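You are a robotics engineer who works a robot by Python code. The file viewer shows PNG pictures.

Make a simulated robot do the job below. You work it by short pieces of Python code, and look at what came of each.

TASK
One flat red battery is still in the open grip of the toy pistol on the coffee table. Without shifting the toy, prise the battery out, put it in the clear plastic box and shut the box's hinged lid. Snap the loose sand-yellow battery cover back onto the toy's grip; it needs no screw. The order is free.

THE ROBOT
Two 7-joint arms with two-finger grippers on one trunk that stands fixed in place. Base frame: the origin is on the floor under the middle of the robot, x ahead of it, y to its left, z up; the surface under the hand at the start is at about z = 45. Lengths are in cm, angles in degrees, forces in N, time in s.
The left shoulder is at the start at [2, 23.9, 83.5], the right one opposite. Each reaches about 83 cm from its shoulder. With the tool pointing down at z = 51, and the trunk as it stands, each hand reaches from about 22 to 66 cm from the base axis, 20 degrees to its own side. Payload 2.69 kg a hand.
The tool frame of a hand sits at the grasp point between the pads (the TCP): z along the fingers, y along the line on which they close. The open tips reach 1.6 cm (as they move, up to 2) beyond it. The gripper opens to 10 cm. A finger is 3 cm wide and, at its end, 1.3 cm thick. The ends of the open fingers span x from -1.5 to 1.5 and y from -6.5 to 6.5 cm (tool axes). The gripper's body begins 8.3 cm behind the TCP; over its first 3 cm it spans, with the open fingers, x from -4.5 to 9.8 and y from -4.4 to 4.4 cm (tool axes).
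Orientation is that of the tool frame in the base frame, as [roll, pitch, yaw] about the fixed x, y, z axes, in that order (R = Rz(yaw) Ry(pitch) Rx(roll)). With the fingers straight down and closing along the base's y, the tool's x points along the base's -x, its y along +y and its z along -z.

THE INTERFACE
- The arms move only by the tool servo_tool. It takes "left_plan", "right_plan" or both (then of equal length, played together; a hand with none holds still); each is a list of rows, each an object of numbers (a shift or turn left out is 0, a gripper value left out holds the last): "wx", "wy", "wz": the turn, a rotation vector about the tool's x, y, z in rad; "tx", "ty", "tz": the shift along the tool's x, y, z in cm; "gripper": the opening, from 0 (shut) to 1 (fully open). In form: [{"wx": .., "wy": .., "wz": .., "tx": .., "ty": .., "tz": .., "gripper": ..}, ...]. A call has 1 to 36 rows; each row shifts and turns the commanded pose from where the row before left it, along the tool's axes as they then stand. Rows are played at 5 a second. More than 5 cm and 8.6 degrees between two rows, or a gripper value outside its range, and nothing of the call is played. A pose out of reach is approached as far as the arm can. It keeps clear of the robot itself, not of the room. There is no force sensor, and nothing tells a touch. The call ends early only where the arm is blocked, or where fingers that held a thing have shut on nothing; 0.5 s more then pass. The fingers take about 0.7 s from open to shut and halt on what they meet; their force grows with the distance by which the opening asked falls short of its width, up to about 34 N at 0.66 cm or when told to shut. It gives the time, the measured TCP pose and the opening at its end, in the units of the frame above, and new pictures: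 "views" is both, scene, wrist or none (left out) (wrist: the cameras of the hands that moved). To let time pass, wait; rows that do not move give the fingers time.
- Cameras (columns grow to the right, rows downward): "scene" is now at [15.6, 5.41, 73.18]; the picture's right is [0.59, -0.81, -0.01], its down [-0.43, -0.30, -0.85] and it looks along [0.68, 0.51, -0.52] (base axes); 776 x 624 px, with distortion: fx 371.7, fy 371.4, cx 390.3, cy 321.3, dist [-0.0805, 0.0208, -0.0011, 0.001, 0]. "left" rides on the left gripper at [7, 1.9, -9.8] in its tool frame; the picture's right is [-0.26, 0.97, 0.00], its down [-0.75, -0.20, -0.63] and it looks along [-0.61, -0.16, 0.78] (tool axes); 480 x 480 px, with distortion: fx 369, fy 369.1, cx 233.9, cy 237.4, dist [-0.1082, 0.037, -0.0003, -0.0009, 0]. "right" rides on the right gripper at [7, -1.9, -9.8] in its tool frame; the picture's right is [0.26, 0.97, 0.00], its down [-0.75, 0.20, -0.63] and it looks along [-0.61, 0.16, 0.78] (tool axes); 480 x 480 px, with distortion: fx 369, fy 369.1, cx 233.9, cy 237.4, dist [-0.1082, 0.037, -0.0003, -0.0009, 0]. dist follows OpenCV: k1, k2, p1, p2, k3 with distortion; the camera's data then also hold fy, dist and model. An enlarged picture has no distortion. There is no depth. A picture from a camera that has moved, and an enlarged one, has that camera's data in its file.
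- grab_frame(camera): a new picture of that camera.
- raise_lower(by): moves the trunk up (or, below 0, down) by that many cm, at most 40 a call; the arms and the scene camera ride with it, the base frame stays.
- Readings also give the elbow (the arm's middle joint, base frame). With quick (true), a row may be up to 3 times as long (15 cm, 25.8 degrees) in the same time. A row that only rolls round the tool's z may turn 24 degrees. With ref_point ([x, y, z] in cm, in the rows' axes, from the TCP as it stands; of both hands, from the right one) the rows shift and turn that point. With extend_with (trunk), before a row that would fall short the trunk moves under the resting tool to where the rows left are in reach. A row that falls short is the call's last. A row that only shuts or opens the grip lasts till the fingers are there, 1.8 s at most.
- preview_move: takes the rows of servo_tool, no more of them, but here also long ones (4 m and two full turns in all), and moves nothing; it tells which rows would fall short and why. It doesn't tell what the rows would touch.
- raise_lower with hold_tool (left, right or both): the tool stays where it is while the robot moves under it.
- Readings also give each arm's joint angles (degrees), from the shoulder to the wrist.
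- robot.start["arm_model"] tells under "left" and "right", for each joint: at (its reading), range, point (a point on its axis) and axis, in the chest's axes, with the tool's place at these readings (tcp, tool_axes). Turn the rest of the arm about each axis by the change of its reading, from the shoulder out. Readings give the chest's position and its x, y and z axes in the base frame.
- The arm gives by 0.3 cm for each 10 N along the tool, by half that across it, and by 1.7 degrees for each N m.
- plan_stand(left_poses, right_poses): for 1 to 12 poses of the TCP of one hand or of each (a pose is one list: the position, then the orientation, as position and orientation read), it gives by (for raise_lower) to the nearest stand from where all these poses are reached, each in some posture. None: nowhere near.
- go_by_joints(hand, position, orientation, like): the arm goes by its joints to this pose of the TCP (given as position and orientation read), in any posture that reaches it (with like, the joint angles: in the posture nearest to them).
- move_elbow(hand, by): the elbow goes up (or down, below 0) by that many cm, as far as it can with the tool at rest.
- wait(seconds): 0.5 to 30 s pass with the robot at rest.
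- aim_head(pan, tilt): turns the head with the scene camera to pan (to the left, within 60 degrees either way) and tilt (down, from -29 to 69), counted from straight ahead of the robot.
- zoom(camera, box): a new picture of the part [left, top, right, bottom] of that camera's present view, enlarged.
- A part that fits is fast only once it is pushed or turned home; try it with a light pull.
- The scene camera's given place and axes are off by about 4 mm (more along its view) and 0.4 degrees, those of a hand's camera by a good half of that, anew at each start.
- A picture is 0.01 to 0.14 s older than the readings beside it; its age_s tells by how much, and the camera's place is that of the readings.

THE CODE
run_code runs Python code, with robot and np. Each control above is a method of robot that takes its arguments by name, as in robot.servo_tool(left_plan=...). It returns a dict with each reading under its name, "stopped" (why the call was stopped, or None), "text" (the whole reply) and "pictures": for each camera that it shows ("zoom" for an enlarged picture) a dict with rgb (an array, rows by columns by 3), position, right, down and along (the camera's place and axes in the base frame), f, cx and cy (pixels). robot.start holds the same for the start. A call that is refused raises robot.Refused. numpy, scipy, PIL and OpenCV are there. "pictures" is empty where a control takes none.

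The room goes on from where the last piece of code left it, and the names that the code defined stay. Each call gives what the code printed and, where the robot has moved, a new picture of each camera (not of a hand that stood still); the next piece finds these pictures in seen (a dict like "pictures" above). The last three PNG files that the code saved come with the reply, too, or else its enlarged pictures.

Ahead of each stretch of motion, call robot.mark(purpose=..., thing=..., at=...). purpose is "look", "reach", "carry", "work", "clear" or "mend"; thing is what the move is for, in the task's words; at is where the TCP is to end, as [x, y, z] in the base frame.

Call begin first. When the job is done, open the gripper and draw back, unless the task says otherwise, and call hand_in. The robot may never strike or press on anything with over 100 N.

Request:
begin()

```text
The code runs in /workdir/runs/start0.
time_s: 0.0
left_position: [28.63, 32.0, 76.24]
left_orientation: [-179.9, -0.4, -179.9]
left_width: 10.01
left_joint angles: [171.9, -18.3, -29.9, 134.0, 26.6, -50.7, -46.3]
left_elbow: [9.01, 15.01, 113.8]
right_position: [42.83, 5.35, 80.14]
right_orientation: [-180.0, 0.0, 179.9]
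right_width: 9.97
right_joint angles: [116.7, 2.9, 87.1, 77.9, 115.5, 93.9, -104.7]
right_elbow: [30.88, -22.61, 98.04]
trunk travel left (down, up): [-6.1, 62.9]
chest position: [1.26, -0.01, 83.47]
chest axes: [[0.9999, 0.0, -0.0172], [0.0, 1.0, 0.0], [0.0172, 0.0, 0.9999]]
head pan, tilt: [36.4, 30.7]
at 0 s; pictures: scene, right, left
```

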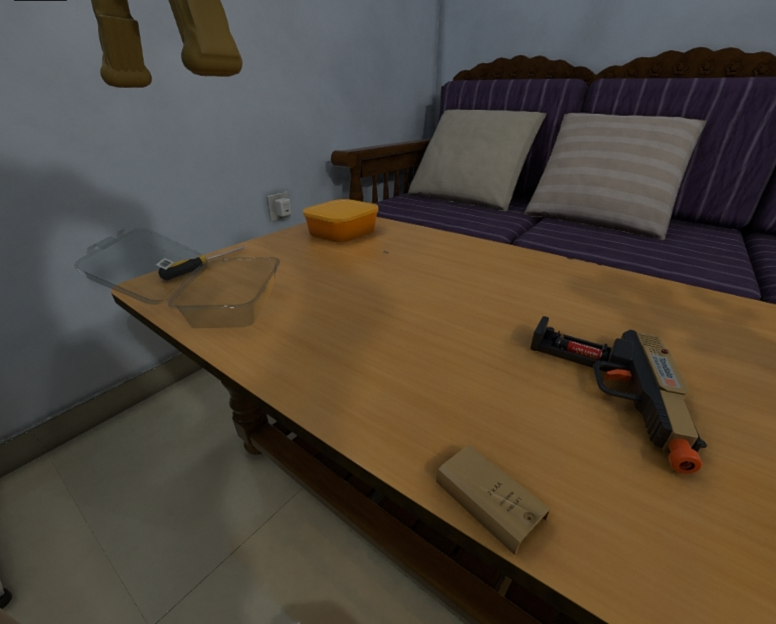

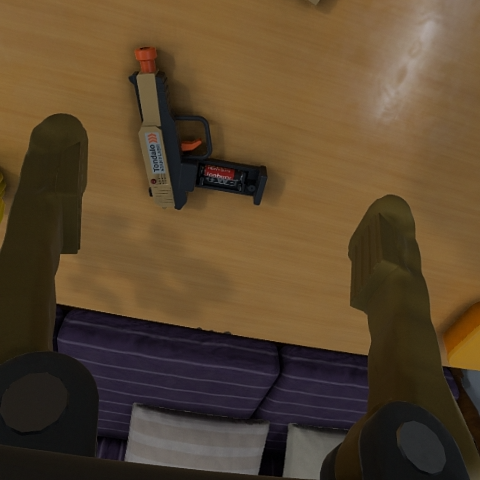

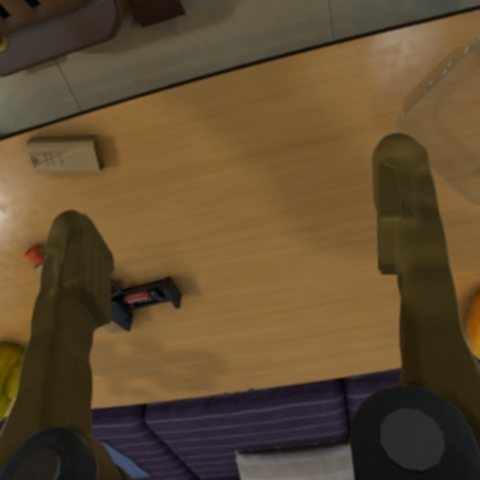

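```python
import json
print(robot.start.keys())
for k,v in robot.start.items():
    if k not in ('pictures',):
        print(k, v)
for c,p in robot.start['pictures'].items():
    print(c,{k:(v if k!='rgb' else v.shape) for k,v in p.items()})
z1=robot.zoom(camera='scene',box=[510,290,730,490])
z2=robot.zoom(camera='scene',box=[420,430,570,570])
z3=robot.zoom(camera='scene',box=[60,190,300,350])
print(z1['text'])
```

```text
dict_keys(['stopped', 'text', 'time_s', 'left_position', 'left_orientation', 'left_width', 'left_joint angles', 'left_elbow', 'right_position', 'right_orientation', 'right_width', 'right_joint angles', 'right_elbow', 'trunk travel left (down, up)', 'chest position', 'chest axes', 'head pan, tilt', 'pictures', 'arm_model'])
stopped None
text time_s: 0.0
left_position: [28.63, 32.0, 76.24]
left_orientation: [-179.9, -0.4, -179.9]
left_width: 10.01
left_joint angles: [171.9, -18.3, -29.9, 134.0, 26.6, -50.7, -46.3]
left_elbow: [9.01, 15.01, 113.8]
right_position: [42.83, 5.35, 80.14]
right_orientation: [-180.0, 0.0, 179.9]
right_width: 9.97
right_joint angles: [116.7, 2.9, 87.1, 77.9, 115.5, 93.9, -104.7]
right_elbow: [30.88, -22.61, 98.04]
trunk travel left (down, up): [-6.1, 62.9]
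chest position: [1.26, -0.01, 83.47]
chest axes: [[0.9999, 0.0, -0.0172], [0.0, 1.0, 0.0], [0.0172, 0.0, 0.9999]]
head pan, tilt: [36.4, 30.7]
time_s 0.0
left_position [28.63, 32.0, 76.24]
left_orientation [-179.9, -0.4, -179.9]
left_width 10.01
left_joint angles [171.9, -18.3, -29.9, 134.0, 26.6, -50.7, -46.3]
left_elbow [9.01, 15.01, 113.8]
right_position [42.83, 5.35, 80.14]
right_orientation [-180.0, 0.0, 179.9]
right_width 9.97
right_joint angles [116.7, 2.9, 87.1, 77.9, 115.5, 93.9, -104.7]
right_elbow [30.88, -22.61, 98.04]
trunk travel left (down, up) [-6.1, 62.9]
chest position [1.26, -0.01, 83.47]
chest axes [[0.9999, 0.0, -0.0172], [0.0, 1.0, 0.0], [0.0172, 0.0, 0.9999]]
head pan, tilt [36.4, 30.7]
arm_model {'left': {'at': [171.9, -18.35, -29.87, 133.96, 26.61, -50.69, -46.33], 'range': [[-66.0, 170.0], [-23.0, 147.0], [-147.0, 147.0], [2.0, 144.0], [-164.0, 164.0], [-115.0, 115.0], [-172.0, 172.0]], 'point': [[0.56, 16.98, 0.05], [0.56, 23.88, 0.05], [1.7, 20.83, 9.16], [6.96, 15.13, 30.56], [14.27, 20.75, 26.76], [25.43, 32.06, 14.24], [25.59, 32.05, 8.74]], 'axis': [[0.0, -1.0, 0.0], [-0.9923, 0.0, 0.1239], [-0.1176, 0.3148, -0.9418], [-0.4603, 0.8231, 0.3326], [-0.5518, -0.5588, 0.6191], [0.7231, -0.6904, 0.0213], [-0.0281, 0.0014, 0.9996]], 'slides': [False, False, False, False, False, False, False], 'tcp': [26.01, 32.03, -6.26], 'tool_axes': [[-0.9996, -0.0001, -0.0281], [-0.0001, 1.0, -0.0014], [0.0281, -0.0014, -0.9996]]}, 'right': {'at': [116.74, 2.89, 87.09, 77.92, 115.46, 93.88, -104.72], 'range': [[-66.0, 170.0], [-23.0, 147.0], [-147.0, 147.0], [2.0, 144.0], [-164.0, 164.0], [-115.0, 115.0], [-172.0, 172.0]], 'point': [[0.56, -16.98, 0.05], [0.56, -23.88, 0.05], [9.11, -24.37, 4.54], [29.27, -22.56, 14.97], [34.18, -14.13, 17.05], [39.27, 5.39, 18.59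], [39.46, 5.39, 13.09]], 'axis': [[0.0, -1.0, 0.0], [0.4653, 0.0, -0.8852], [0.884, -0.0504, 0.4647], [-0.4624, 0.0507, 0.8852], [0.2517, 0.9648, 0.0762], [-0.9664, 0.2548, -0.0338], [0.0349, -0.0004, -0.9994]], 'slides': [False, False, False, False, False, False, False], 'tcp': [39.99, 5.38, -1.9], 'tool_axes': [[-0.9994, 0.0007, -0.0349], [0.0007, 1.0, -0.0004], [0.0349, -0.0004, -0.9994]]}}
scene {'position': array([15.6 ,  5.41, 73.18]), 'right': array([ 0.593 , -0.8052, -0.0102]), 'down': array([-0.4259, -0.3029, -0.8526]), 'along': array([ 0.6834,  0.5099, -0.5225]), 'f': 371.7, 'cx': 390.3, 'cy': 321.3, 'fy': 371.4, 'dist': array([-0.0805,  0.0208, -0.0011,  0.001 ,  0.    ]), 'model': 'radial', 'age_s': 0.018, 'rgb': (624, 776, 3)}
right {'position': array([35.71,  3.48, 89.86]), 'right': array([-0.2579,  0.9662, -0.0015]), 'down': array([0.75  , 0.2012, 0.6301]), 'along': array([ 0.609 ,  0.1614, -0.7766]), 'f': 369.0, 'cx': 233.9, 'cy': 237.4, 'fy': 369.1, 'dist': array([-0.1082,  0.037 , -0.0003, -0.0009,  0.    ]), 'model': 'radial', 'age_s': 0.025, 'rgb': (480, 480, 3)}
left {'position': array([21.79, 33.87, 86.07]), 'right': array([ 0.2575,  0.9663, -0.0028]), 'down': array([ 0.7538, -0.1991,  0.6263]), 'along': array([ 0.6046, -0.1633, -0.7796]), 'f': 369.0, 'cx': 233.9, 'cy': 237.4, 'fy': 369.1, 'dist': array([-0.1082,  0.037 , -0.0003, -0.0009,  0.    ]), 'model': 'radial', 'age_s': 0.021, 'rgb': (480, 480, 3)}
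2.94 times; it has an f, cx and cy of its own
at 0 s; pictures: 002_zoom.png, 003_zoom.png, 004_zoom.png
```

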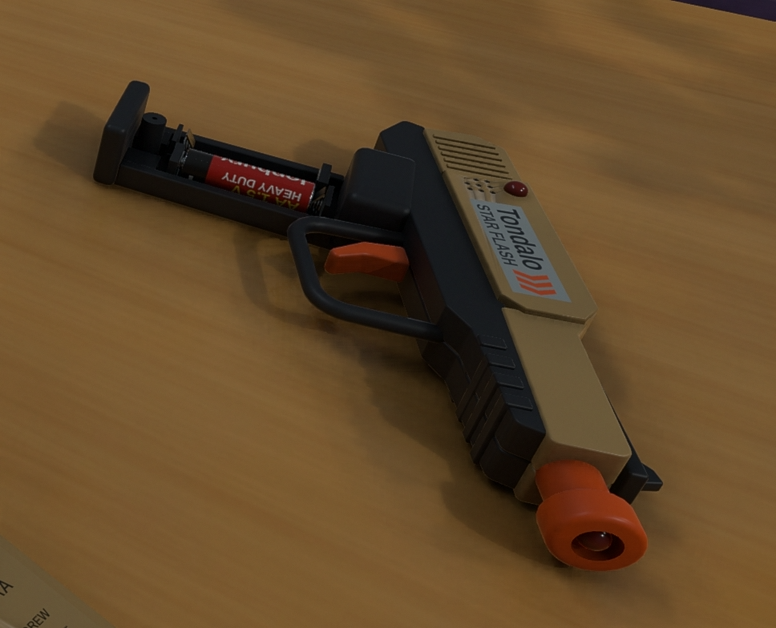

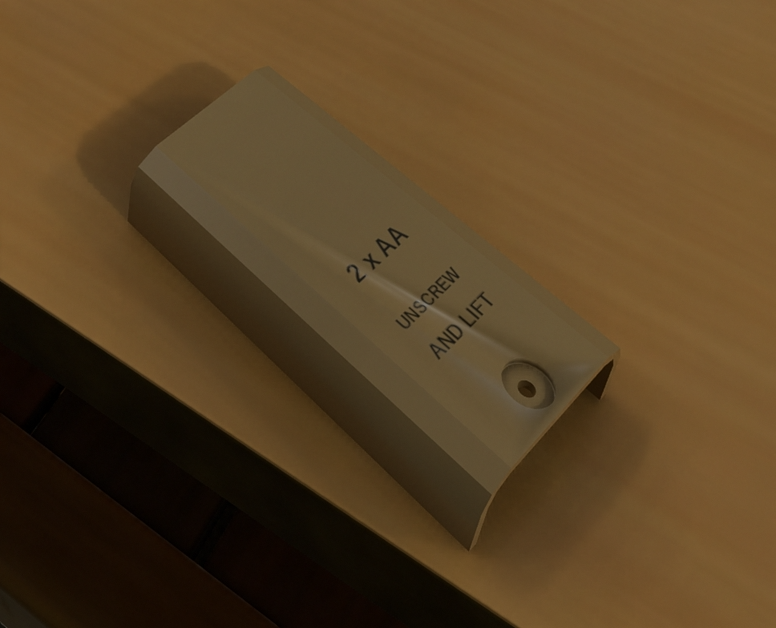

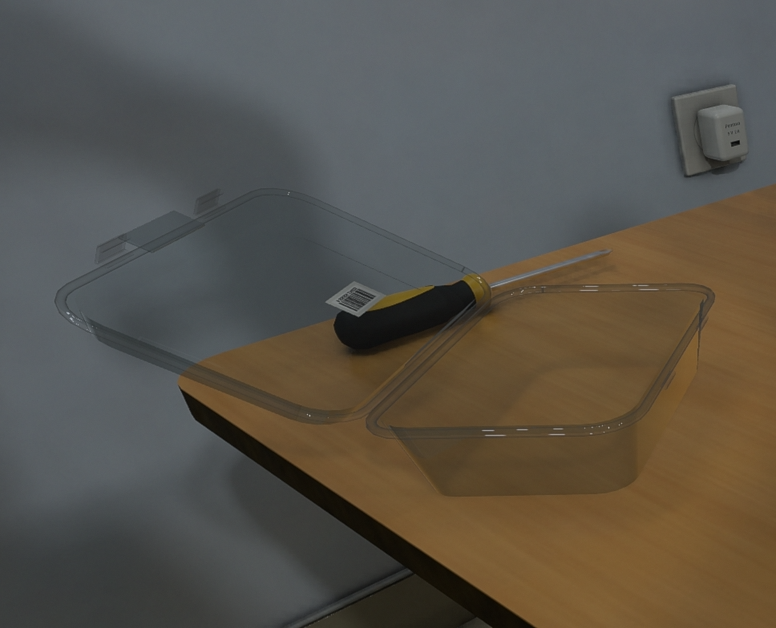

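```python
z4=robot.zoom(camera='right',box=[185,140,275,220])
z5=robot.zoom(camera='scene',box=[525,305,635,385])
z6=robot.zoom(camera='left',box=[105,260,195,340])
for z in (z4,z5,z6):
    p=z['pictures']['zoom']; print(z['text'],{k:(v if k!='rgb' else v.shape) for k,v in p.items()})
```

```text
5.29 times; it has an f, cx and cy of its own {'position': array([35.71,  3.48, 89.86]), 'right': array([-0.2579,  0.9662, -0.0015]), 'down': array([0.75  , 0.2012, 0.6301]), 'along': array([ 0.609 ,  0.1614, -0.7766]), 'f': 1950.3, 'cx': 260.7, 'cy': 545.6, 'age_s': 0.025, 'rgb': (480, 480, 3)}
6.63 times; it has an f, cx and cy of its own {'position': array([15.6 ,  5.41, 73.18]), 'right': array([ 0.593 , -0.8052, -0.0102]), 'down': array([-0.4259, -0.3029, -0.8526]), 'along': array([ 0.6834,  0.5099, -0.5225]), 'f': 2463.8, 'cx': -901.3, 'cy': 150.1, 'age_s': 0.018, 'rgb': (628, 776, 3)}
5.19 times; it has an f, cx and cy of its own {'position': array([21.79, 33.87, 86.07]), 'right': array([ 0.2575,  0.9663, -0.0028]), 'down': array([ 0.7538, -0.1991,  0.6263]), 'along': array([ 0.6046, -0.1633, -0.7796]), 'f': 1914.5, 'cx': 682.1, 'cy': -90.5, 'age_s': 0.021, 'rgb': (480, 480, 3)}
at 0 s; pictures: 005_zoom.png, 006_zoom.png, 007_zoom.png
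```

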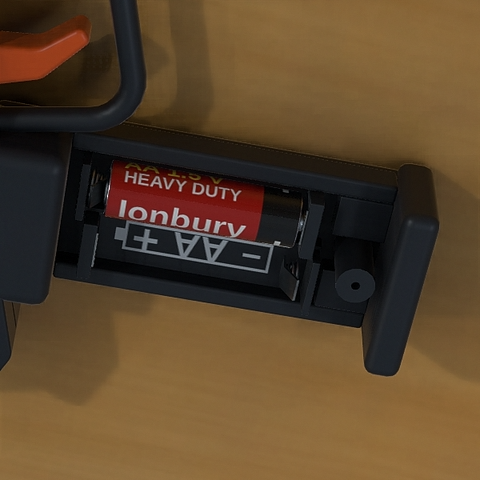

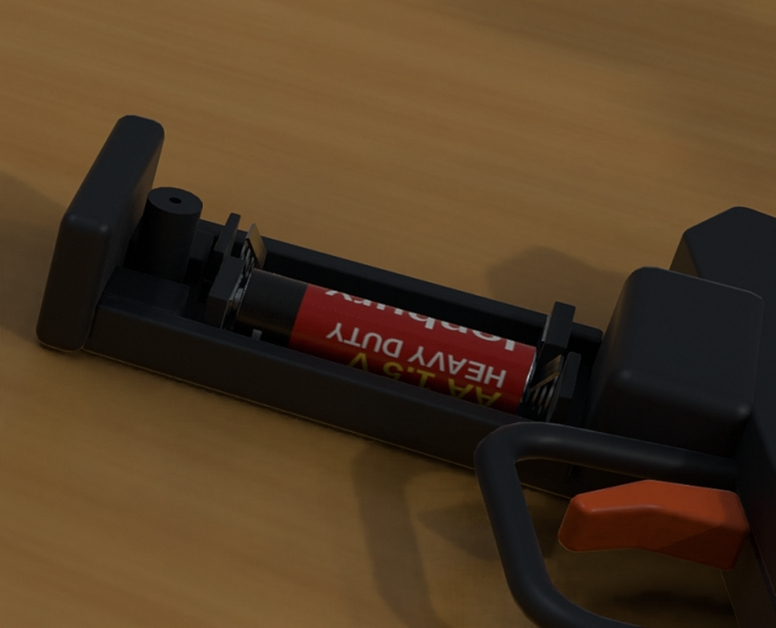

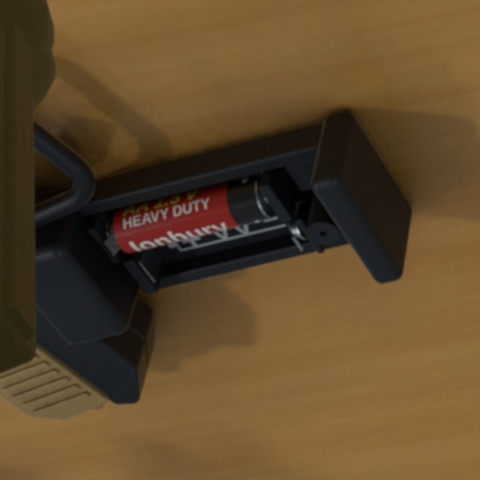

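```python
import cv2
from PIL import Image, ImageDraw
from scipy.spatial.transform import Rotation as Rot
def ray(p,uv):
    u,v=uv
    f=p['f'];fy=p.get('fy',f)
    if 'dist' in p and p['dist'] is not None:
        K=np.array([[f,0,p['cx']],[0,fy,p['cy']],[0,0,1.]])
        x,y=cv2.undistortPointsIter(np.array([[[u,v]]],float),K,np.array(p['dist'],float),None,None,(3,50,1e-9))[0,0]
    else:
        x=(u-p['cx'])/f;y=(v-p['cy'])/fy
    d=x*np.array(p['right'])+y*np.array(p['down'])+np.array(p['along'])
    return np.array(p['position'],float),d/np.linalg.norm(d)
def onz(p,uv,z):
    o,d=ray(p,uv);return o+d*(z-o[2])/d[2]
def tri(*obs):
    A=np.zeros((3,3));b=np.zeros(3);rs=[]
    for p,uv in obs:
        o,d=ray(p,uv);M=np.eye(3)-np.outer(d,d);A+=M;b+=M@o;rs.append((o,d))
    X=np.linalg.solve(A,b)
    return X.round(2),[round(float(np.linalg.norm(np.cross(X-o,d))),2) for o,d in rs]
def proj(p,X):
    X=np.atleast_2d(np.array(X,float))-p['position']
    c=np.stack([X@p['right'],X@p['down'],X@p['along']],1)
    x=c[:,0]/c[:,2];y=c[:,1]/c[:,2]
    if 'dist' in p and p['dist'] is not None:
        k1,k2,p1,p2,k3=p['dist'];r2=x*x+y*y;s=1+k1*r2+k2*r2**2+k3*r2**3
        x,y=x*s+2*p1*x*y+p2*(r2+2*x*x),y*s+p1*(r2+2*y*y)+2*p2*x*y
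    return np.stack([p['f']*x+p['cx'],p.get('fy',p['f'])*y+p['cy']],1)
Z=lambda z:z['pictures']['zoom']
R4,S5,L6=Z(z4),Z(z5),Z(z6)
print('post hole',tri((R4,(355,285)),(S5,(175,200)),(L6,(322,233))))
print(tri((R4,(355,285)),(S5,(175,200))),tri((R4,(355,285)),(L6,(322,233))),tri((S5,(175,200)),(L6,(322,233))))
print('H of heavy',tri((R4,(129,179)),(S5,(500,379)),(L6,(127,224))))
print('Y of duty',tri((R4,(237,194)),(S5,(335,330)),(L6,(207,205))))
def save(p,name,gamma=1.0,scale=1):
    a=(255*(p['rgb']/255.)**gamma).astype(np.uint8)
    im=Image.fromarray(a)
    if scale!=1: im=im.resize((int(im.width*scale),int(im.height*scale)),Image.LANCZOS)
    im.save(name)
save(R4,'a.png',0.55,2);save(S5,'b.png',0.55,1.5);save(L6,'c.png',0.55,2)
```

```text
post hole (array([60.27, 12.48, 47.53]), [0.15, 0.37, 0.47])
(array([60.39, 12.6 , 47.06]), [0.11, 0.11]) (array([60.11, 12.43, 48.01]), [0.26, 0.26]) (array([60.46, 12.5 , 47.47]), [0.41, 0.41])
H of heavy (array([59.4 ,  6.34, 46.48]), [0.15, 0.38, 0.5])
Y of duty (array([59.1 ,  9.08, 46.58]), [0.19, 0.38, 0.53])
at 0 s; pictures: a.png, b.png, c.png
```

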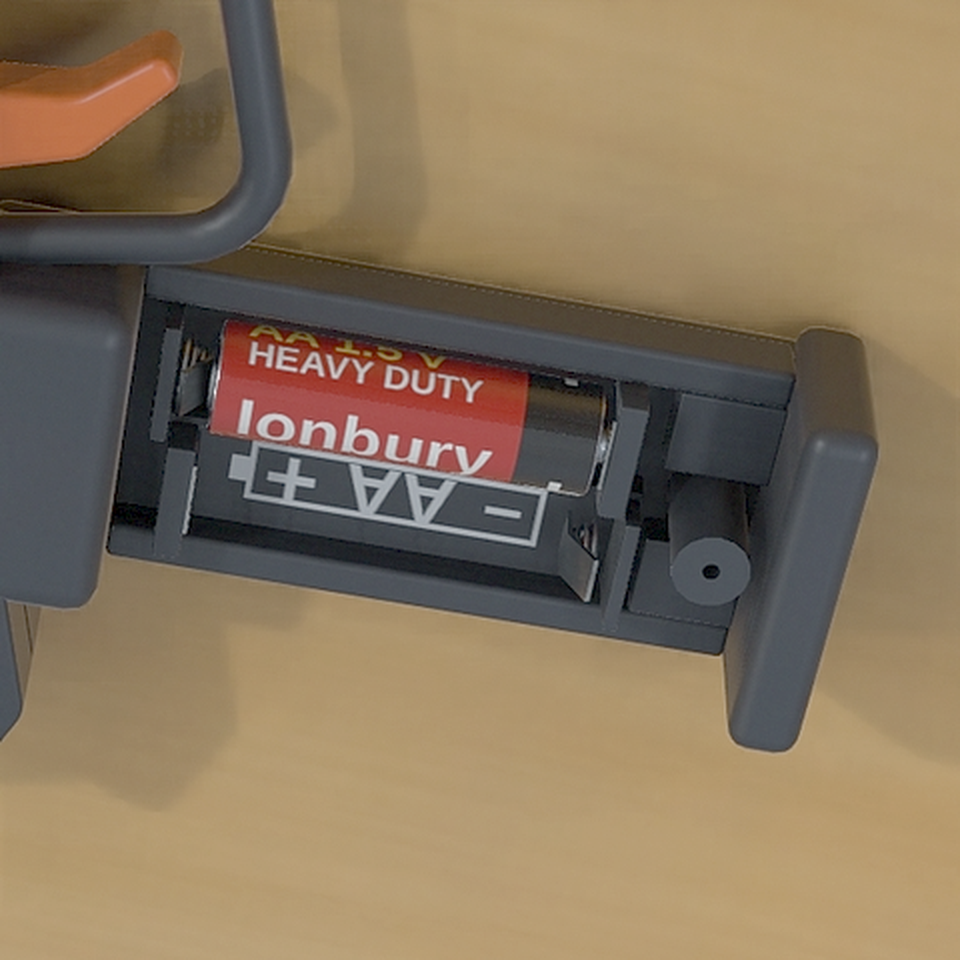

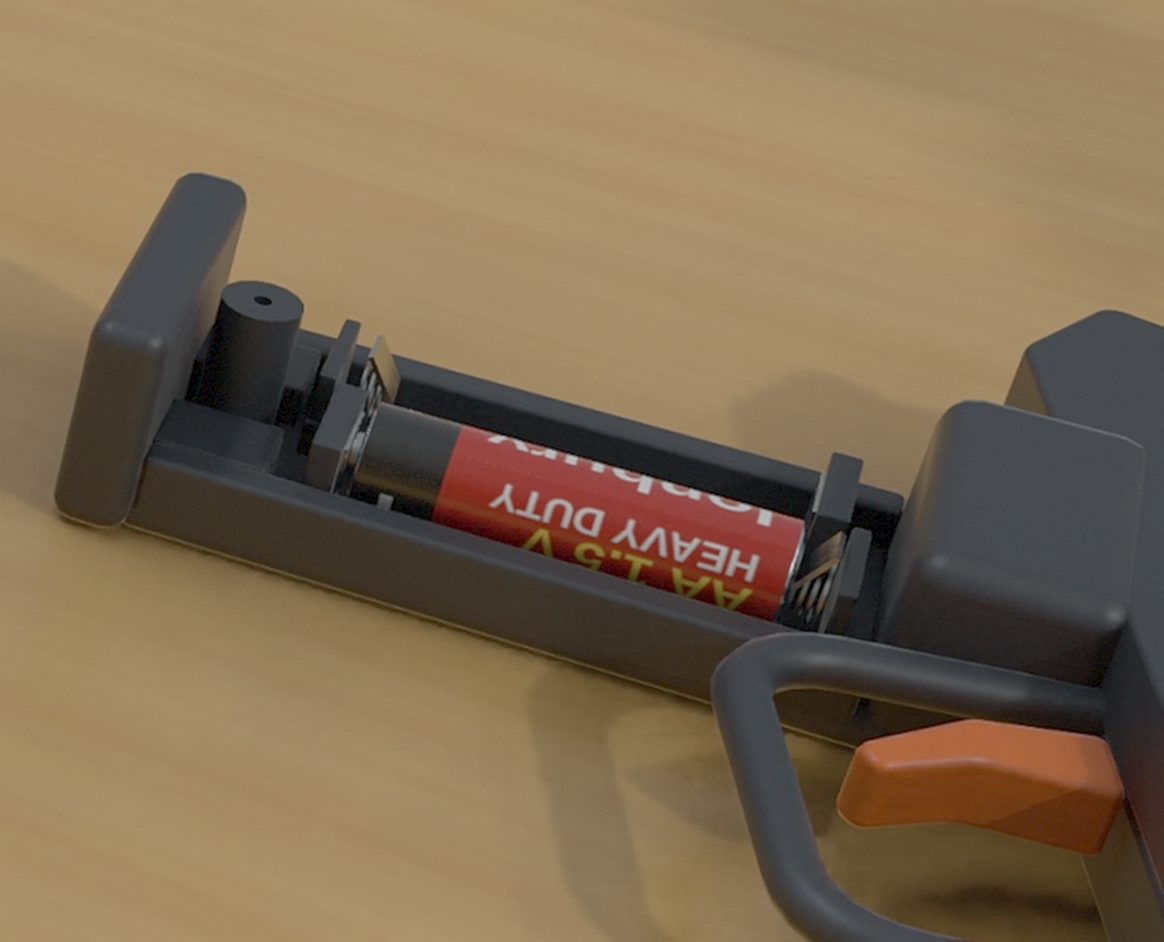

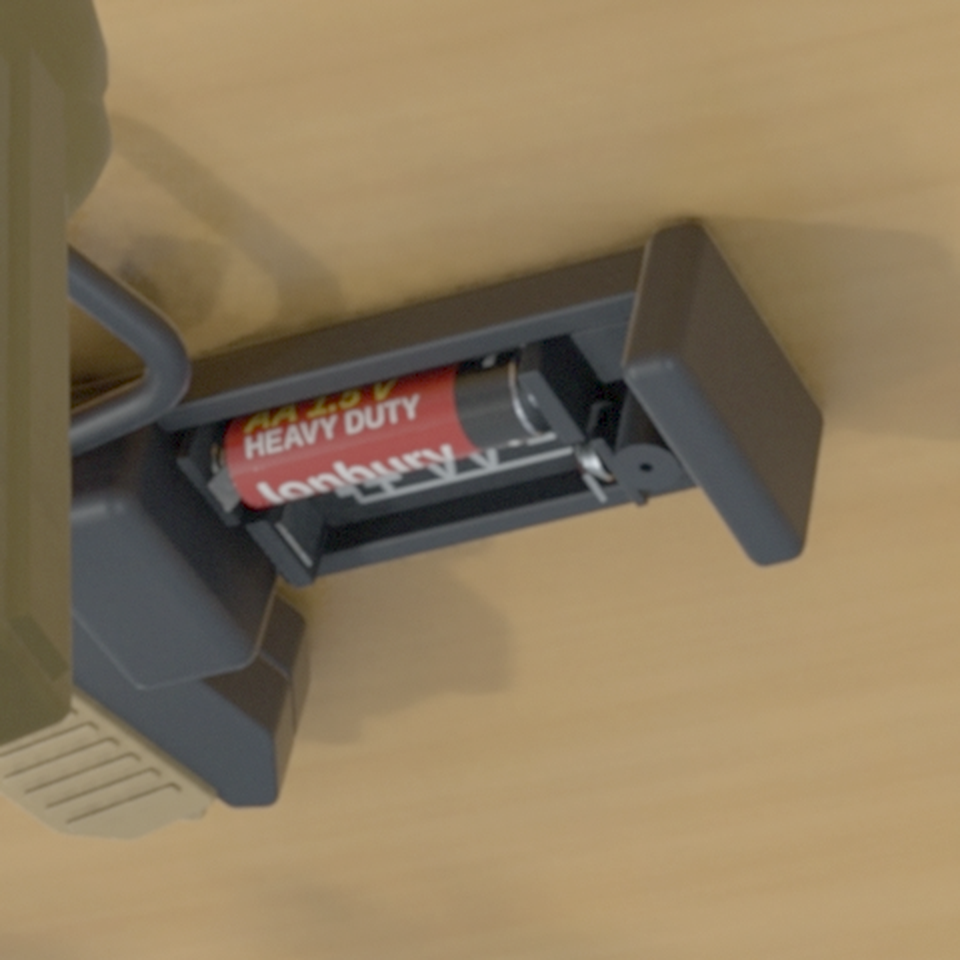

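```python
f1=Z(robot.zoom(camera='scene',box=[80,0,260,110]))
f2=Z(robot.zoom(camera='right',box=[320,180,460,330]))
f3=Z(robot.zoom(camera='right',box=[0,100,140,270]))
save(f1,'a.png',0.55,1.3);save(f2,'b.png',0.55,1.6);save(f3,'c.png',0.55,1.6)
```

```text
at 0 s; pictures: a.png, b.png, c.png
```

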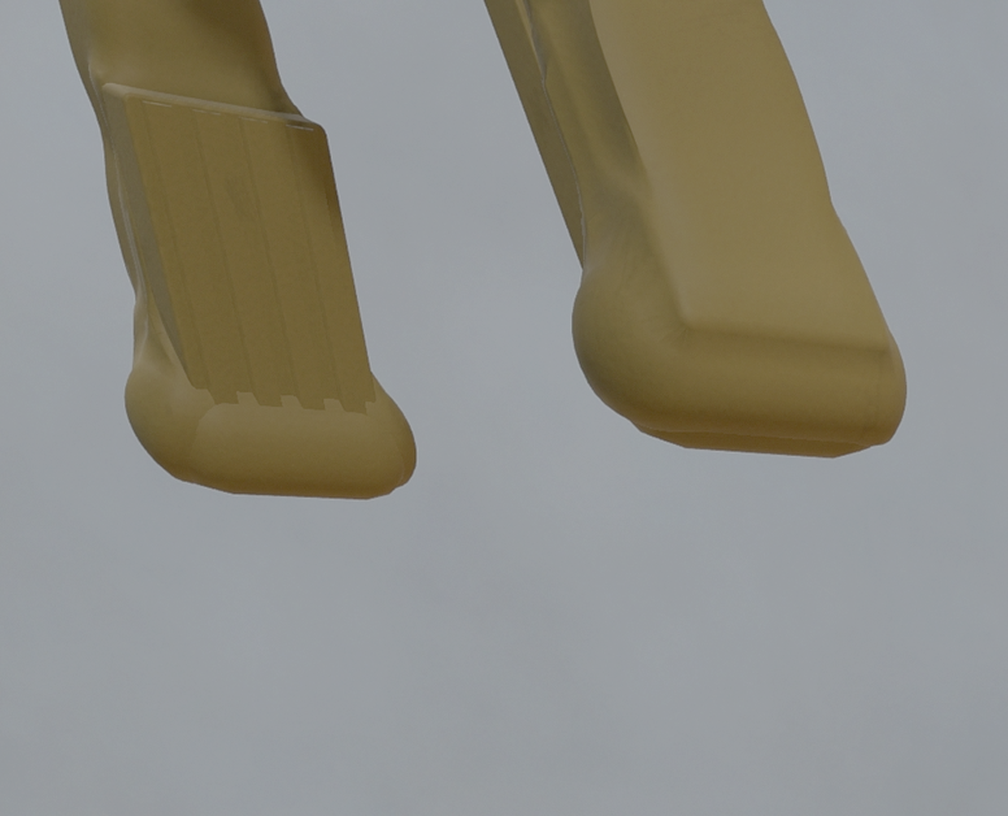

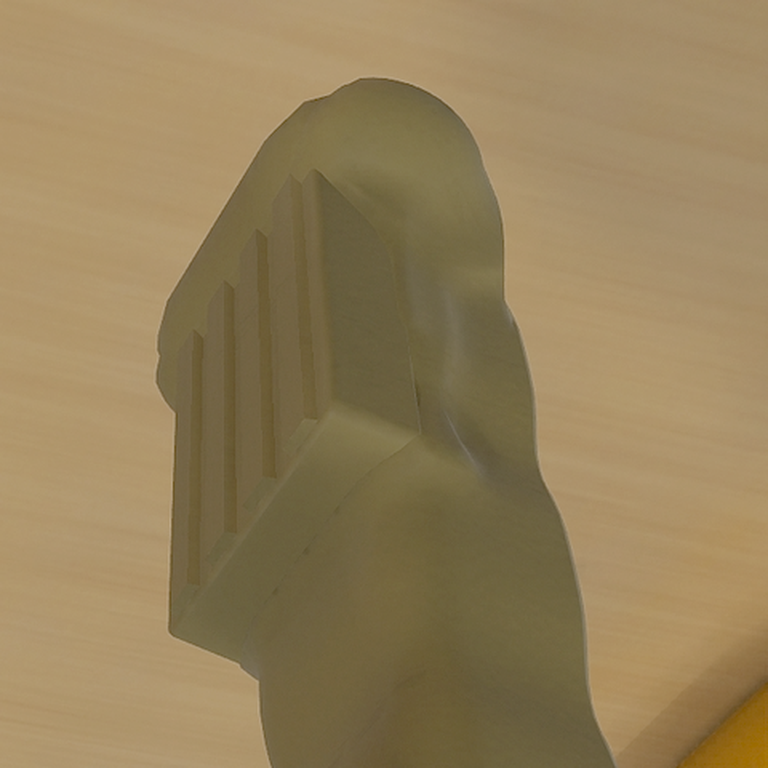

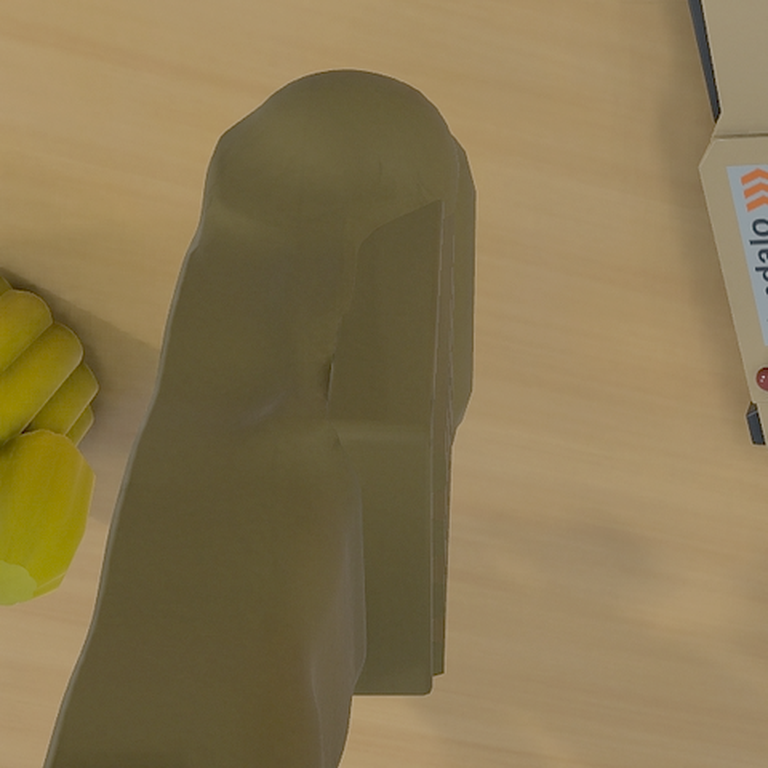

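```python
def rs(a,b): return tri((R4,(a[0]/2-.25,a[1]/2-.25)),(S5,(b[0]/1.5-.17,b[1]/1.5-.17)))
pts={'post':((711,571),(262,300)),
'wall bot out':((795,342),(130,523)),
'wall top out':((793,372),(141,468)),
'wall top in':((789,400),(152,443)),
'endwall near in':((622,420),(338,452)),
'endwall near out':((645,422),(311,445)),
'endwall far out':((627,520),(338,383)),
'endwall far in':((605,517),(365,390)),
'H':((258,357),(748,567)),
'Y':((472,390),(503,497)),
'farslot + wall far in':((180,558),(833,453)),
'farslot + wall far out':((156,555),(863,459)),
'spring wall far':((165,442),(852,528)),
'spring wall near':((180,330),(838,594)),
'base top near in':((822,440),(155,343)),
'block top near':((112,342),(938,561)),
'ramp top far':((560,563),(381,337)),
'farslot - wall far':((615,628),(347,320)),
}
for k,(a,b) in pts.items(): print(k,rs(a,b))
g1=Z(robot.zoom(camera='right',box=[110,35,290,215]))
g2=Z(robot.zoom(camera='left',box=[15,105,125,205]))
g3=Z(robot.zoom(camera='left',box=[330,20,480,220]))
save(g1,'a.png',0.6,2);save(g2,'b.png',0.6,2);save(g3,'c.png',0.7,2)
```

```text
post (array([60.4 , 12.61, 47.06]), [0.11, 0.11])
wall bot out (array([58.27, 13.17, 44.53]), [0.07, 0.07])
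wall top out (array([58.25, 13.14, 45.4 ]), [0.13, 0.13])
wall top in (array([58.53, 13.15, 45.64]), [0.11, 0.11])
endwall near in (array([59.18, 11.09, 45.97]), [0.1, 0.1])
endwall near out (array([59.13, 11.4 , 45.97]), [0.11, 0.11])
endwall far out (array([60.45, 11.5 , 46.18]), [0.08, 0.08])
endwall far in (array([60.48, 11.19, 46.18]), [0.06, 0.06])
H (array([59.48,  6.42, 46.02]), [0.09, 0.09])
Y (array([59.21,  9.14, 46.06]), [0.11, 0.11])
farslot + wall far in (array([62.54,  6.05, 46.11]), [0.07, 0.07])
farslot + wall far out (array([62.56,  5.73, 46.14]), [0.06, 0.06])
spring wall far (array([60.91,  5.54, 46.11]), [0.1, 0.1])
spring wall near (array([59.29,  5.41, 46.15]), [0.11, 0.11])
base top near in (array([58.06, 13.32, 47.37]), [0.1, 0.1])
block top near (array([59.17,  4.6 , 47.08]), [0.11, 0.11])
ramp top far (array([61.01, 10.99, 46.67]), [0.32, 0.32])
farslot - wall far (array([62.07, 11.81, 46.17]), [0.09, 0.09])
at 0 s; pictures: a.png, b.png, c.png
```

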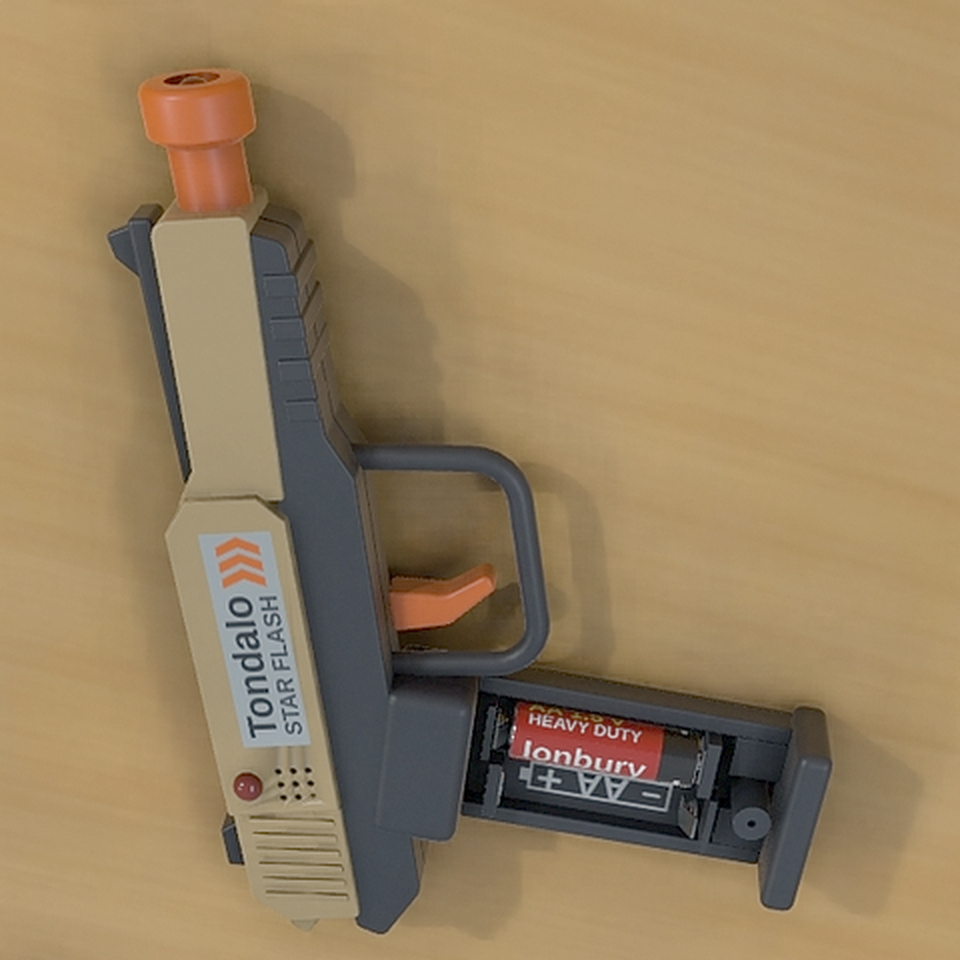

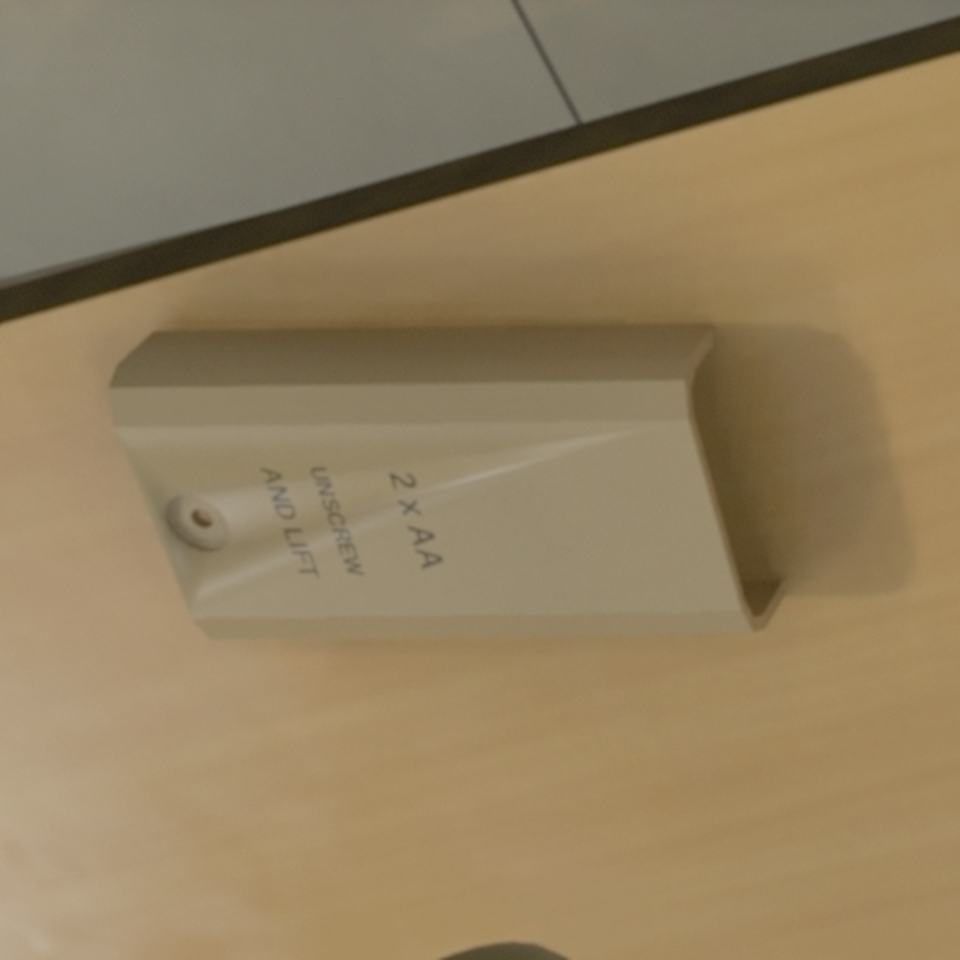

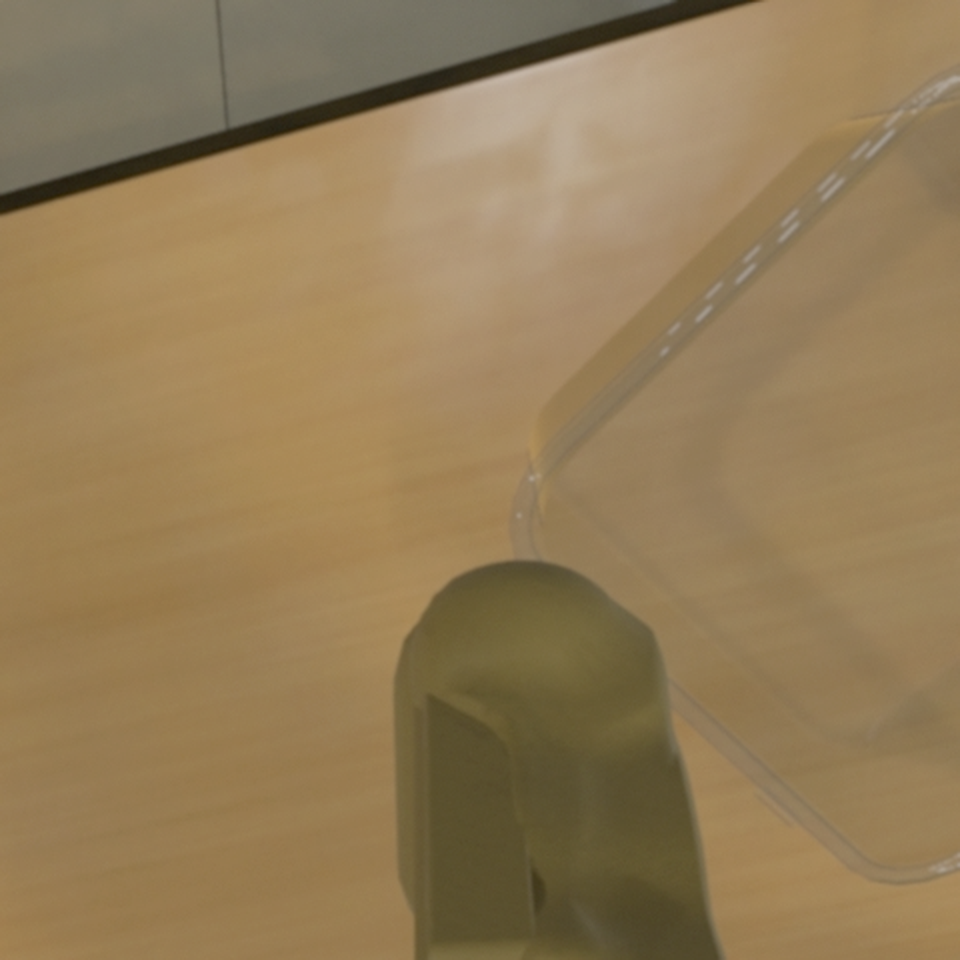

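```python
def Rm(o): return Rot.from_euler('xyz',o,degrees=True).as_matrix()
def eul(R): return Rot.from_matrix(R).as_euler('xyz',degrees=True)
st=dict(robot.start)
def pose(h,s=None):
    s=s or st
    return np.array(s[h+'_position'],float),Rm(s[h+'_orientation'])
pl,Rl=pose('left')
def onplane(p,uv,P,n):
    o,d=ray(p,uv);n=np.array(n,float);return o+d*((np.array(P)-o)@n)/(d@n)
# far finger (+y), inner face at tool y=+5
for k,uv in {'pad top L':(120,92),'pad top R':(325,130),'pad bot L':(193,387),'pad bot R':(375,402),'tip L':(235,492),'tip R':(368,499)}.items():
    X=onplane(f1,np.array(uv)/1.3,pl+Rl@[0,5,0],Rl[:,1]);print(k,(Rl.T@(X-pl)).round(2))
S1,S2,S3=Z(z1),Z(z2),Z(z3)
print('cover hole',tri((S2,(527,388)),(g2,(201/2,517/2))))
print('cover near bot -y',tri((S2,(471,550)),(g2,(155/2,332/2))))
print('cover near bot +y',tri((S2,(128,219)),(g2,(714/2,325/2))))
print('cover near shoulder +y',tri((S2,(139,167)),(g2,(686/2,380/2))))
print('cover near shoulder -y',tri((S2,(491,495)),(g2,(110/2,386/2))))
print('cover near top +y',tri((S2,(160,144)),(g2,(689/2,421/2))))
print('cover near top -y',tri((S2,(511,467)),(g2,(116/2,428/2))))
print('cover far top +y',tri((S2,(252,74)),(g2,(742/2,610/2))))
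print('cover far top -y',tri((S2,(607,366)),(g2,(194/2,616/2))))
for z in (44.5,45):
    print(z,[onz(S2,uv,z).round(2) for uv in [(471,550),(128,219),(602,400)]],[onz(g2,np.array(uv)/2,z).round(2) for uv in [(155,332),(714,325),(787,580)]])
def Rt(xdir,zdir=(0,0,-1)):
    z=np.array(zdir,float);z/=np.linalg.norm(z);x=np.array(xdir,float);x=x-z*(x@z);x/=np.linalg.norm(x)
    return np.stack([x,np.cross(z,x),z],1)
gd=np.array([-0.088,0.996,0]);gn=np.array([0.996,0.088,0])
for t in (0,10,15,20):
    R=Rt(gd,-gn*np.sin(np.radians(t))-np.array([0,0,np.cos(np.radians(t))]))
    r=robot.plan_stand(left_poses=[[60.2,9,47.5]+list(eul(R))])
    print(t,r['text'])
```

```text
pad top L [ 0.84  5.   -2.18]
pad top R [-1.33  5.   -2.13]
pad bot L [1.13 5.   0.63]
pad bot R [-0.95  5.    0.66]
tip L [1.07 5.   1.71]
tip R [-0.49  5.    1.73]
cover hole (array([34.09,  6.15, 46.81]), [0.45, 0.45])
cover near bot -y (array([31.88,  6.06, 45.2 ]), [0.46, 0.46])
cover near bot +y (array([33.81, 13.91, 45.33]), [0.45, 0.45])
cover near shoulder +y (array([34.  , 13.87, 46.8 ]), [0.44, 0.44])
cover near shoulder -y (array([32.02,  6.05, 46.75]), [0.46, 0.46])
cover near top +y (array([34.51, 13.72, 47.04]), [0.41, 0.41])
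cover near top -y (array([32.52,  5.92, 46.98]), [0.46, 0.46])
cover far top +y (array([37.34, 13.03, 46.92]), [0.49, 0.49])
cover far top -y (array([35.43,  5.12, 46.74]), [0.51, 0.51])
44.5 [array([31.78,  6.24, 44.5 ]), array([33.84, 14.26, 44.5 ]), array([35.76,  5.18, 44.5 ])] [array([32.49,  5.27, 44.5 ]), array([34.5 , 13.25, 44.5 ]), array([38.52, 12.33, 44.5 ])]
45 [array([31.5 ,  6.22, 45.  ]), array([33.52, 14.11, 45.  ]), array([35.41,  5.19, 45.  ])] [array([32.36,  5.61, 45.  ]), array([34.34, 13.5 , 45.  ]), array([38.32, 12.59, 45.  ])]
0 by: None
10 by: None
15 by: None
20 by: None
at 0 s; pictures: scene
```

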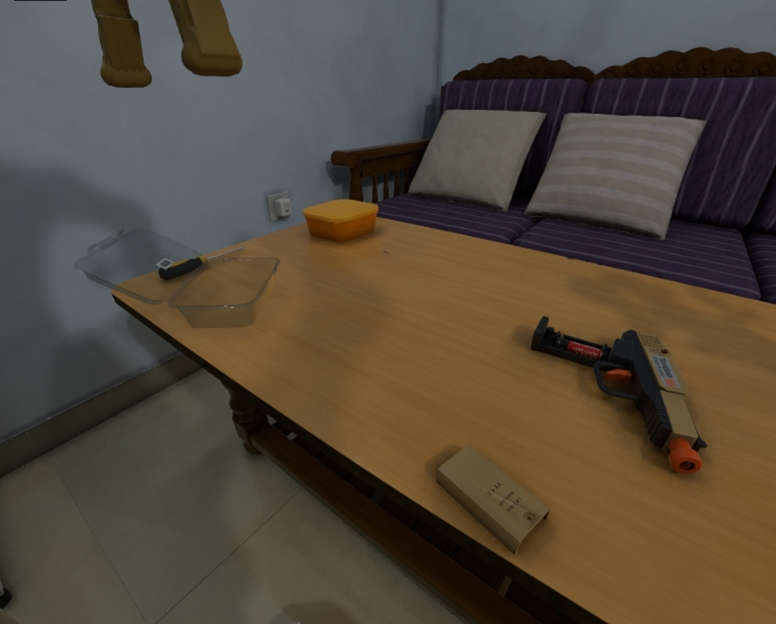

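```python
from scipy.optimize import least_squares
AM=robot.start['arm_model']
def fk(h,q,chest=None,full=False):
    m=AM[h];R=np.eye(3);t=np.zeros(3);pts=[]
    for i in range(7):
        a=np.array(m['axis'][i]);p=np.array(m['point'][i])
        pts.append(R@p+t)
        Ri=Rot.from_rotvec(a/np.linalg.norm(a)*np.radians(q[i]-m['at'][i])).as_matrix()
        t=t+R@(p-Ri@p);R=R@Ri
    P=R@np.array(m['tcp'])+t;RT=R@np.array(m['tool_axes']).T
    cp=np.array(st['chest position'] if chest is None else chest);cR=np.array(st['chest axes']).T
    if full: return cp+cR@P,cR@RT,[cp+cR@p for p in pts]
    return cp+cR@P,cR@RT
for h in('left','right'):
    P,R,pp=fk(h,AM[h]['at'],full=True);print(h,P.round(2),eul(R).round(1),np.round(pp,1))
def ik(h,P,R,q0,chest=None,w=0.002):
    m=AM[h];lo=np.array(m['range'])[:,0];hi=np.array(m['range'])[:,1]
    q0=np.clip(q0,lo+.1,hi-.1)
    def f(q):
        p,r=fk(h,q,chest);return np.r_[p-P,Rot.from_matrix(r@R.T).as_rotvec()*30,w*(q-q0)]
    s=least_squares(f,q0,bounds=(lo,hi));return s.x.round(0),round(float(np.linalg.norm(s.fun[:6])),2)
def ps(h,P,R):
    return robot.plan_stand(**{h+'_poses':[[float(v) for v in list(P)+list(eul(R))]]})['text']
for h in('left','right'):
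  for sx in(1,-1):
    for t in (-10,0,10,20):
        R=Rt(sx*gd,-gn*np.sin(np.radians(t))-np.array([0,0,np.cos(np.radians(t))]))
        P=np.array([60.2,9,47.5])
        print(h,sx,t,ps(h,P,R),ik(h,P,R,np.array(AM[h]['at'])),ik(h,P,R,np.array(AM[h]['at']),chest=[1.26,0,77.5]))
```

```text
left [27.16 32.02 76.76] [-179.9    0.6 -180. ] [[  1.8  17.   83.5]
 [  1.8  23.9  83.5]
 [  3.1  20.8  92.6]
 [  8.7  15.1 113.9]
 [ 16.   20.7 110. ]
 [ 26.9  32.1  97.3]
 [ 27.   32.   91.8]]
right [41.21  5.37 80.88] [-180.    1.  180.] [[  1.8 -17.   83.5]
 [  1.8 -23.9  83.5]
 [ 10.4 -24.4  87.9]
 [ 30.8 -22.6  97.9]
 [ 35.7 -14.1  99.9]
 [ 40.8   5.4 101.4]
 [ 40.9   5.4  95.9]]
left 1 -10 by: 0.0 (array([ 97., -22., -14.,  48.,  19., -41., -77.]), 0.0) (array([107., -23., -11.,  55.,  19., -43., -78.]), 0.0)
left 1 0 by: None (array([ 83., -17., -23.,  18.,  23., -67., -74.]), 0.02) (array([ 97., -20., -17.,  34.,  22., -64., -77.]), 0.01)
left 1 10 by: None (array([ 81., -15., -20.,  11.,  21., -77., -74.]), 2.7) (array([ 86., -15., -21.,  11.,  23., -84., -74.]), 1.72)
left 1 20 by: None (array([ 81., -13., -12.,  11.,  16., -84., -75.]), 5.51) (array([ 86., -13., -13.,  11.,  19., -90., -74.]), 4.54)
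left -1 -10 by: 0.0 (array([ 97., -23., -17.,  48.,  22., -41., 102.]), 0.0) (array([107., -23., -12.,  55.,  21., -43., 101.]), 0.0)
left -1 0 by: None (array([ 82., -19., -34.,  18.,  34., -68., 104.]), 0.03) (array([ 95., -23., -30.,  34.,  35., -66.,  99.]), 0.01)
left -1 10 by: None (array([ 80., -15., -27.,  11.,  28., -78., 105.]), 2.7) (array([ 86., -16., -28.,  11.,  30., -84., 105.]), 1.72)
left -1 20 by: None (array([ 81., -14., -20.,  11.,  24., -84., 105.]), 5.52) (array([ 86., -14., -21.,  11.,  26., -90., 105.]), 4.54)
right 1 -10 by: None (array([ 74., -23.,  89.,  14.,  75.,  65., -55.]), 2.93) (array([ 80., -23.,  89.,  15.,  79.,  71., -55.]), 1.92)
right 1 0 by: None (array([ 75., -23.,  87.,  11.,  84.,  71., -59.]), 5.43) (array([ 81., -23.,  89.,  12.,  85.,  77., -59.]), 4.48)
right 1 10 by: None (array([ 78., -23.,  60.,  11., 117.,  75., -62.]), 8.07) (array([ 83., -23.,  70.,  11., 109.,  82., -62.]), 7.16)
right 1 20 by: None (array([ 77., -21.,  74.,  11., 107.,  82., -63.]), 10.78) (array([ 83., -22.,  71.,  11., 113.,  88., -63.]), 9.88)
right -1 -10 by: None (array([ 100.,  -18.,   31.,   69.,   90.,   29., -172.]), 11.99) (array([ 106.,  -15.,   37.,   75.,   90.,   33., -172.]), 12.47)
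right -1 0 by: None (array([  99.,  -14.,   36.,   73.,   90.,   32., -172.]), 15.98) (array([ 104.,  -10.,   43.,   77.,   90.,   39., -172.]), 16.41)
right -1 10 by: None (array([  97.,  -10.,   43.,   75.,   90.,   39., -172.]), 19.9) (array([ 100.,   -6.,   53.,   79.,   90.,   48., -172.]), 20.21)
right -1 20 by: None (array([  93.,   -5.,   55.,   76.,   90.,   50., -172.]), 23.65) (array([  93.,   -1.,   67.,   78.,   90.,   63., -172.]), 23.67)
at 0 s; pictures: scene
```

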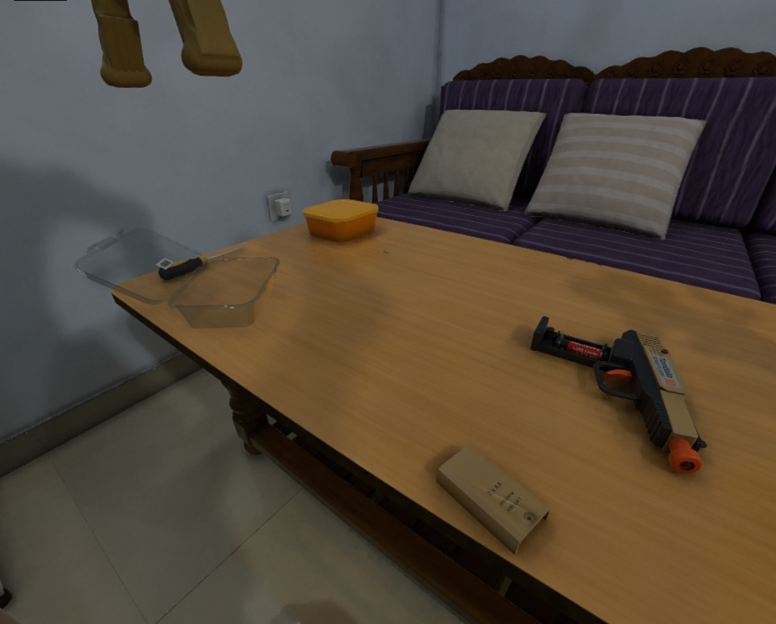

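```python
def row(P0,R0,P1,R1,g=None):
    t=R0.T@(np.array(P1)-P0);w=Rot.from_matrix(R0.T@R1).as_rotvec()
    d=dict(zip(('wx','wy','wz','tx','ty','tz'),[float(v) for v in np.r_[w,t]]))
    if g is not None:d['gripper']=float(g)
    return d
def prev(h,wps):
    P,R=pose(h);rows=[]
    for w in wps:
        rows.append(row(P,R,w[0],w[1]));P,R=np.array(w[0],float),w[1]
    return robot.preview_move(**{h+'_plan':rows})
def Rb(t,lean=0,sx=1):
    z=-gn*np.tan(np.radians(t))-gd*np.tan(np.radians(lean))-np.array([0,0,1.])
    y=gn*np.cos(np.radians(t))-np.array([0,0,np.sin(np.radians(t))])
    z=z-y*(z@y);z/=np.linalg.norm(z);y=y*sx
    return np.stack([np.cross(y,z),y,z],1)
print(Rb(0).round(2))
for lean in (0,15):
  for t in (-5,0,5,10):
    R=Rb(t,lean)
    print(lean,t,ps('left',[60,9,47.8],R),prev('left',[([57,10,56],R),([60,9,47.8],R)])['text'])
```

```text
[[-0.09  1.    0.  ]
 [ 1.    0.09 -0.  ]
 [-0.    0.   -1.  ]]
0 -5 by: None left hand would fall short: row 1 (row 1: the arm would meet the other arm; short by 4.1 cm and 9.0 degrees; another posture of the arm reaches the last pose; with extend_with the robot looks for a place from which the rows are in reach)
0 0 by: None left hand would fall short: row 1 (row 1: the arm would meet the other arm; short by 4.1 cm and 9.0 degrees; another posture of the arm reaches the last pose; with extend_with the robot looks for a place from which the rows are in reach)
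0 5 by: None left hand would fall short: row 2 (row 2: the arm would meet the other arm; short by 5.4 cm and 0.0 degrees; the last pose is in reach with the trunk moved by -5.0 cm; with extend_with the robot looks for a place from which the rows are in reach)
0 10 by: None left hand would fall short: row 2 (row 2: the arm would meet the other arm; short by 8.8 cm and 0.0 degrees; no clear posture reaches the last pose from here; it does with the tool turned by [3.0, -30.0, 0.0] degrees about the base axes; with extend_with the robot looks for a place from which the rows are in reach)
15 -5 by: 0.0 every row is in reach
15 0 by: None every row is in reach
15 5 by: None every row is in reach
15 10 by: None left hand would fall short: row 2 (row 2: the arm is stretched; short by 2.2 cm and 0.0 degrees; no clear posture reaches the last pose from here; it does with the tool turned by [4.0, -29.0, 8.0] degrees about the base axes; with extend_with the robot looks for a place from which the rows are in reach)
at 0 s; pictures: scene
```

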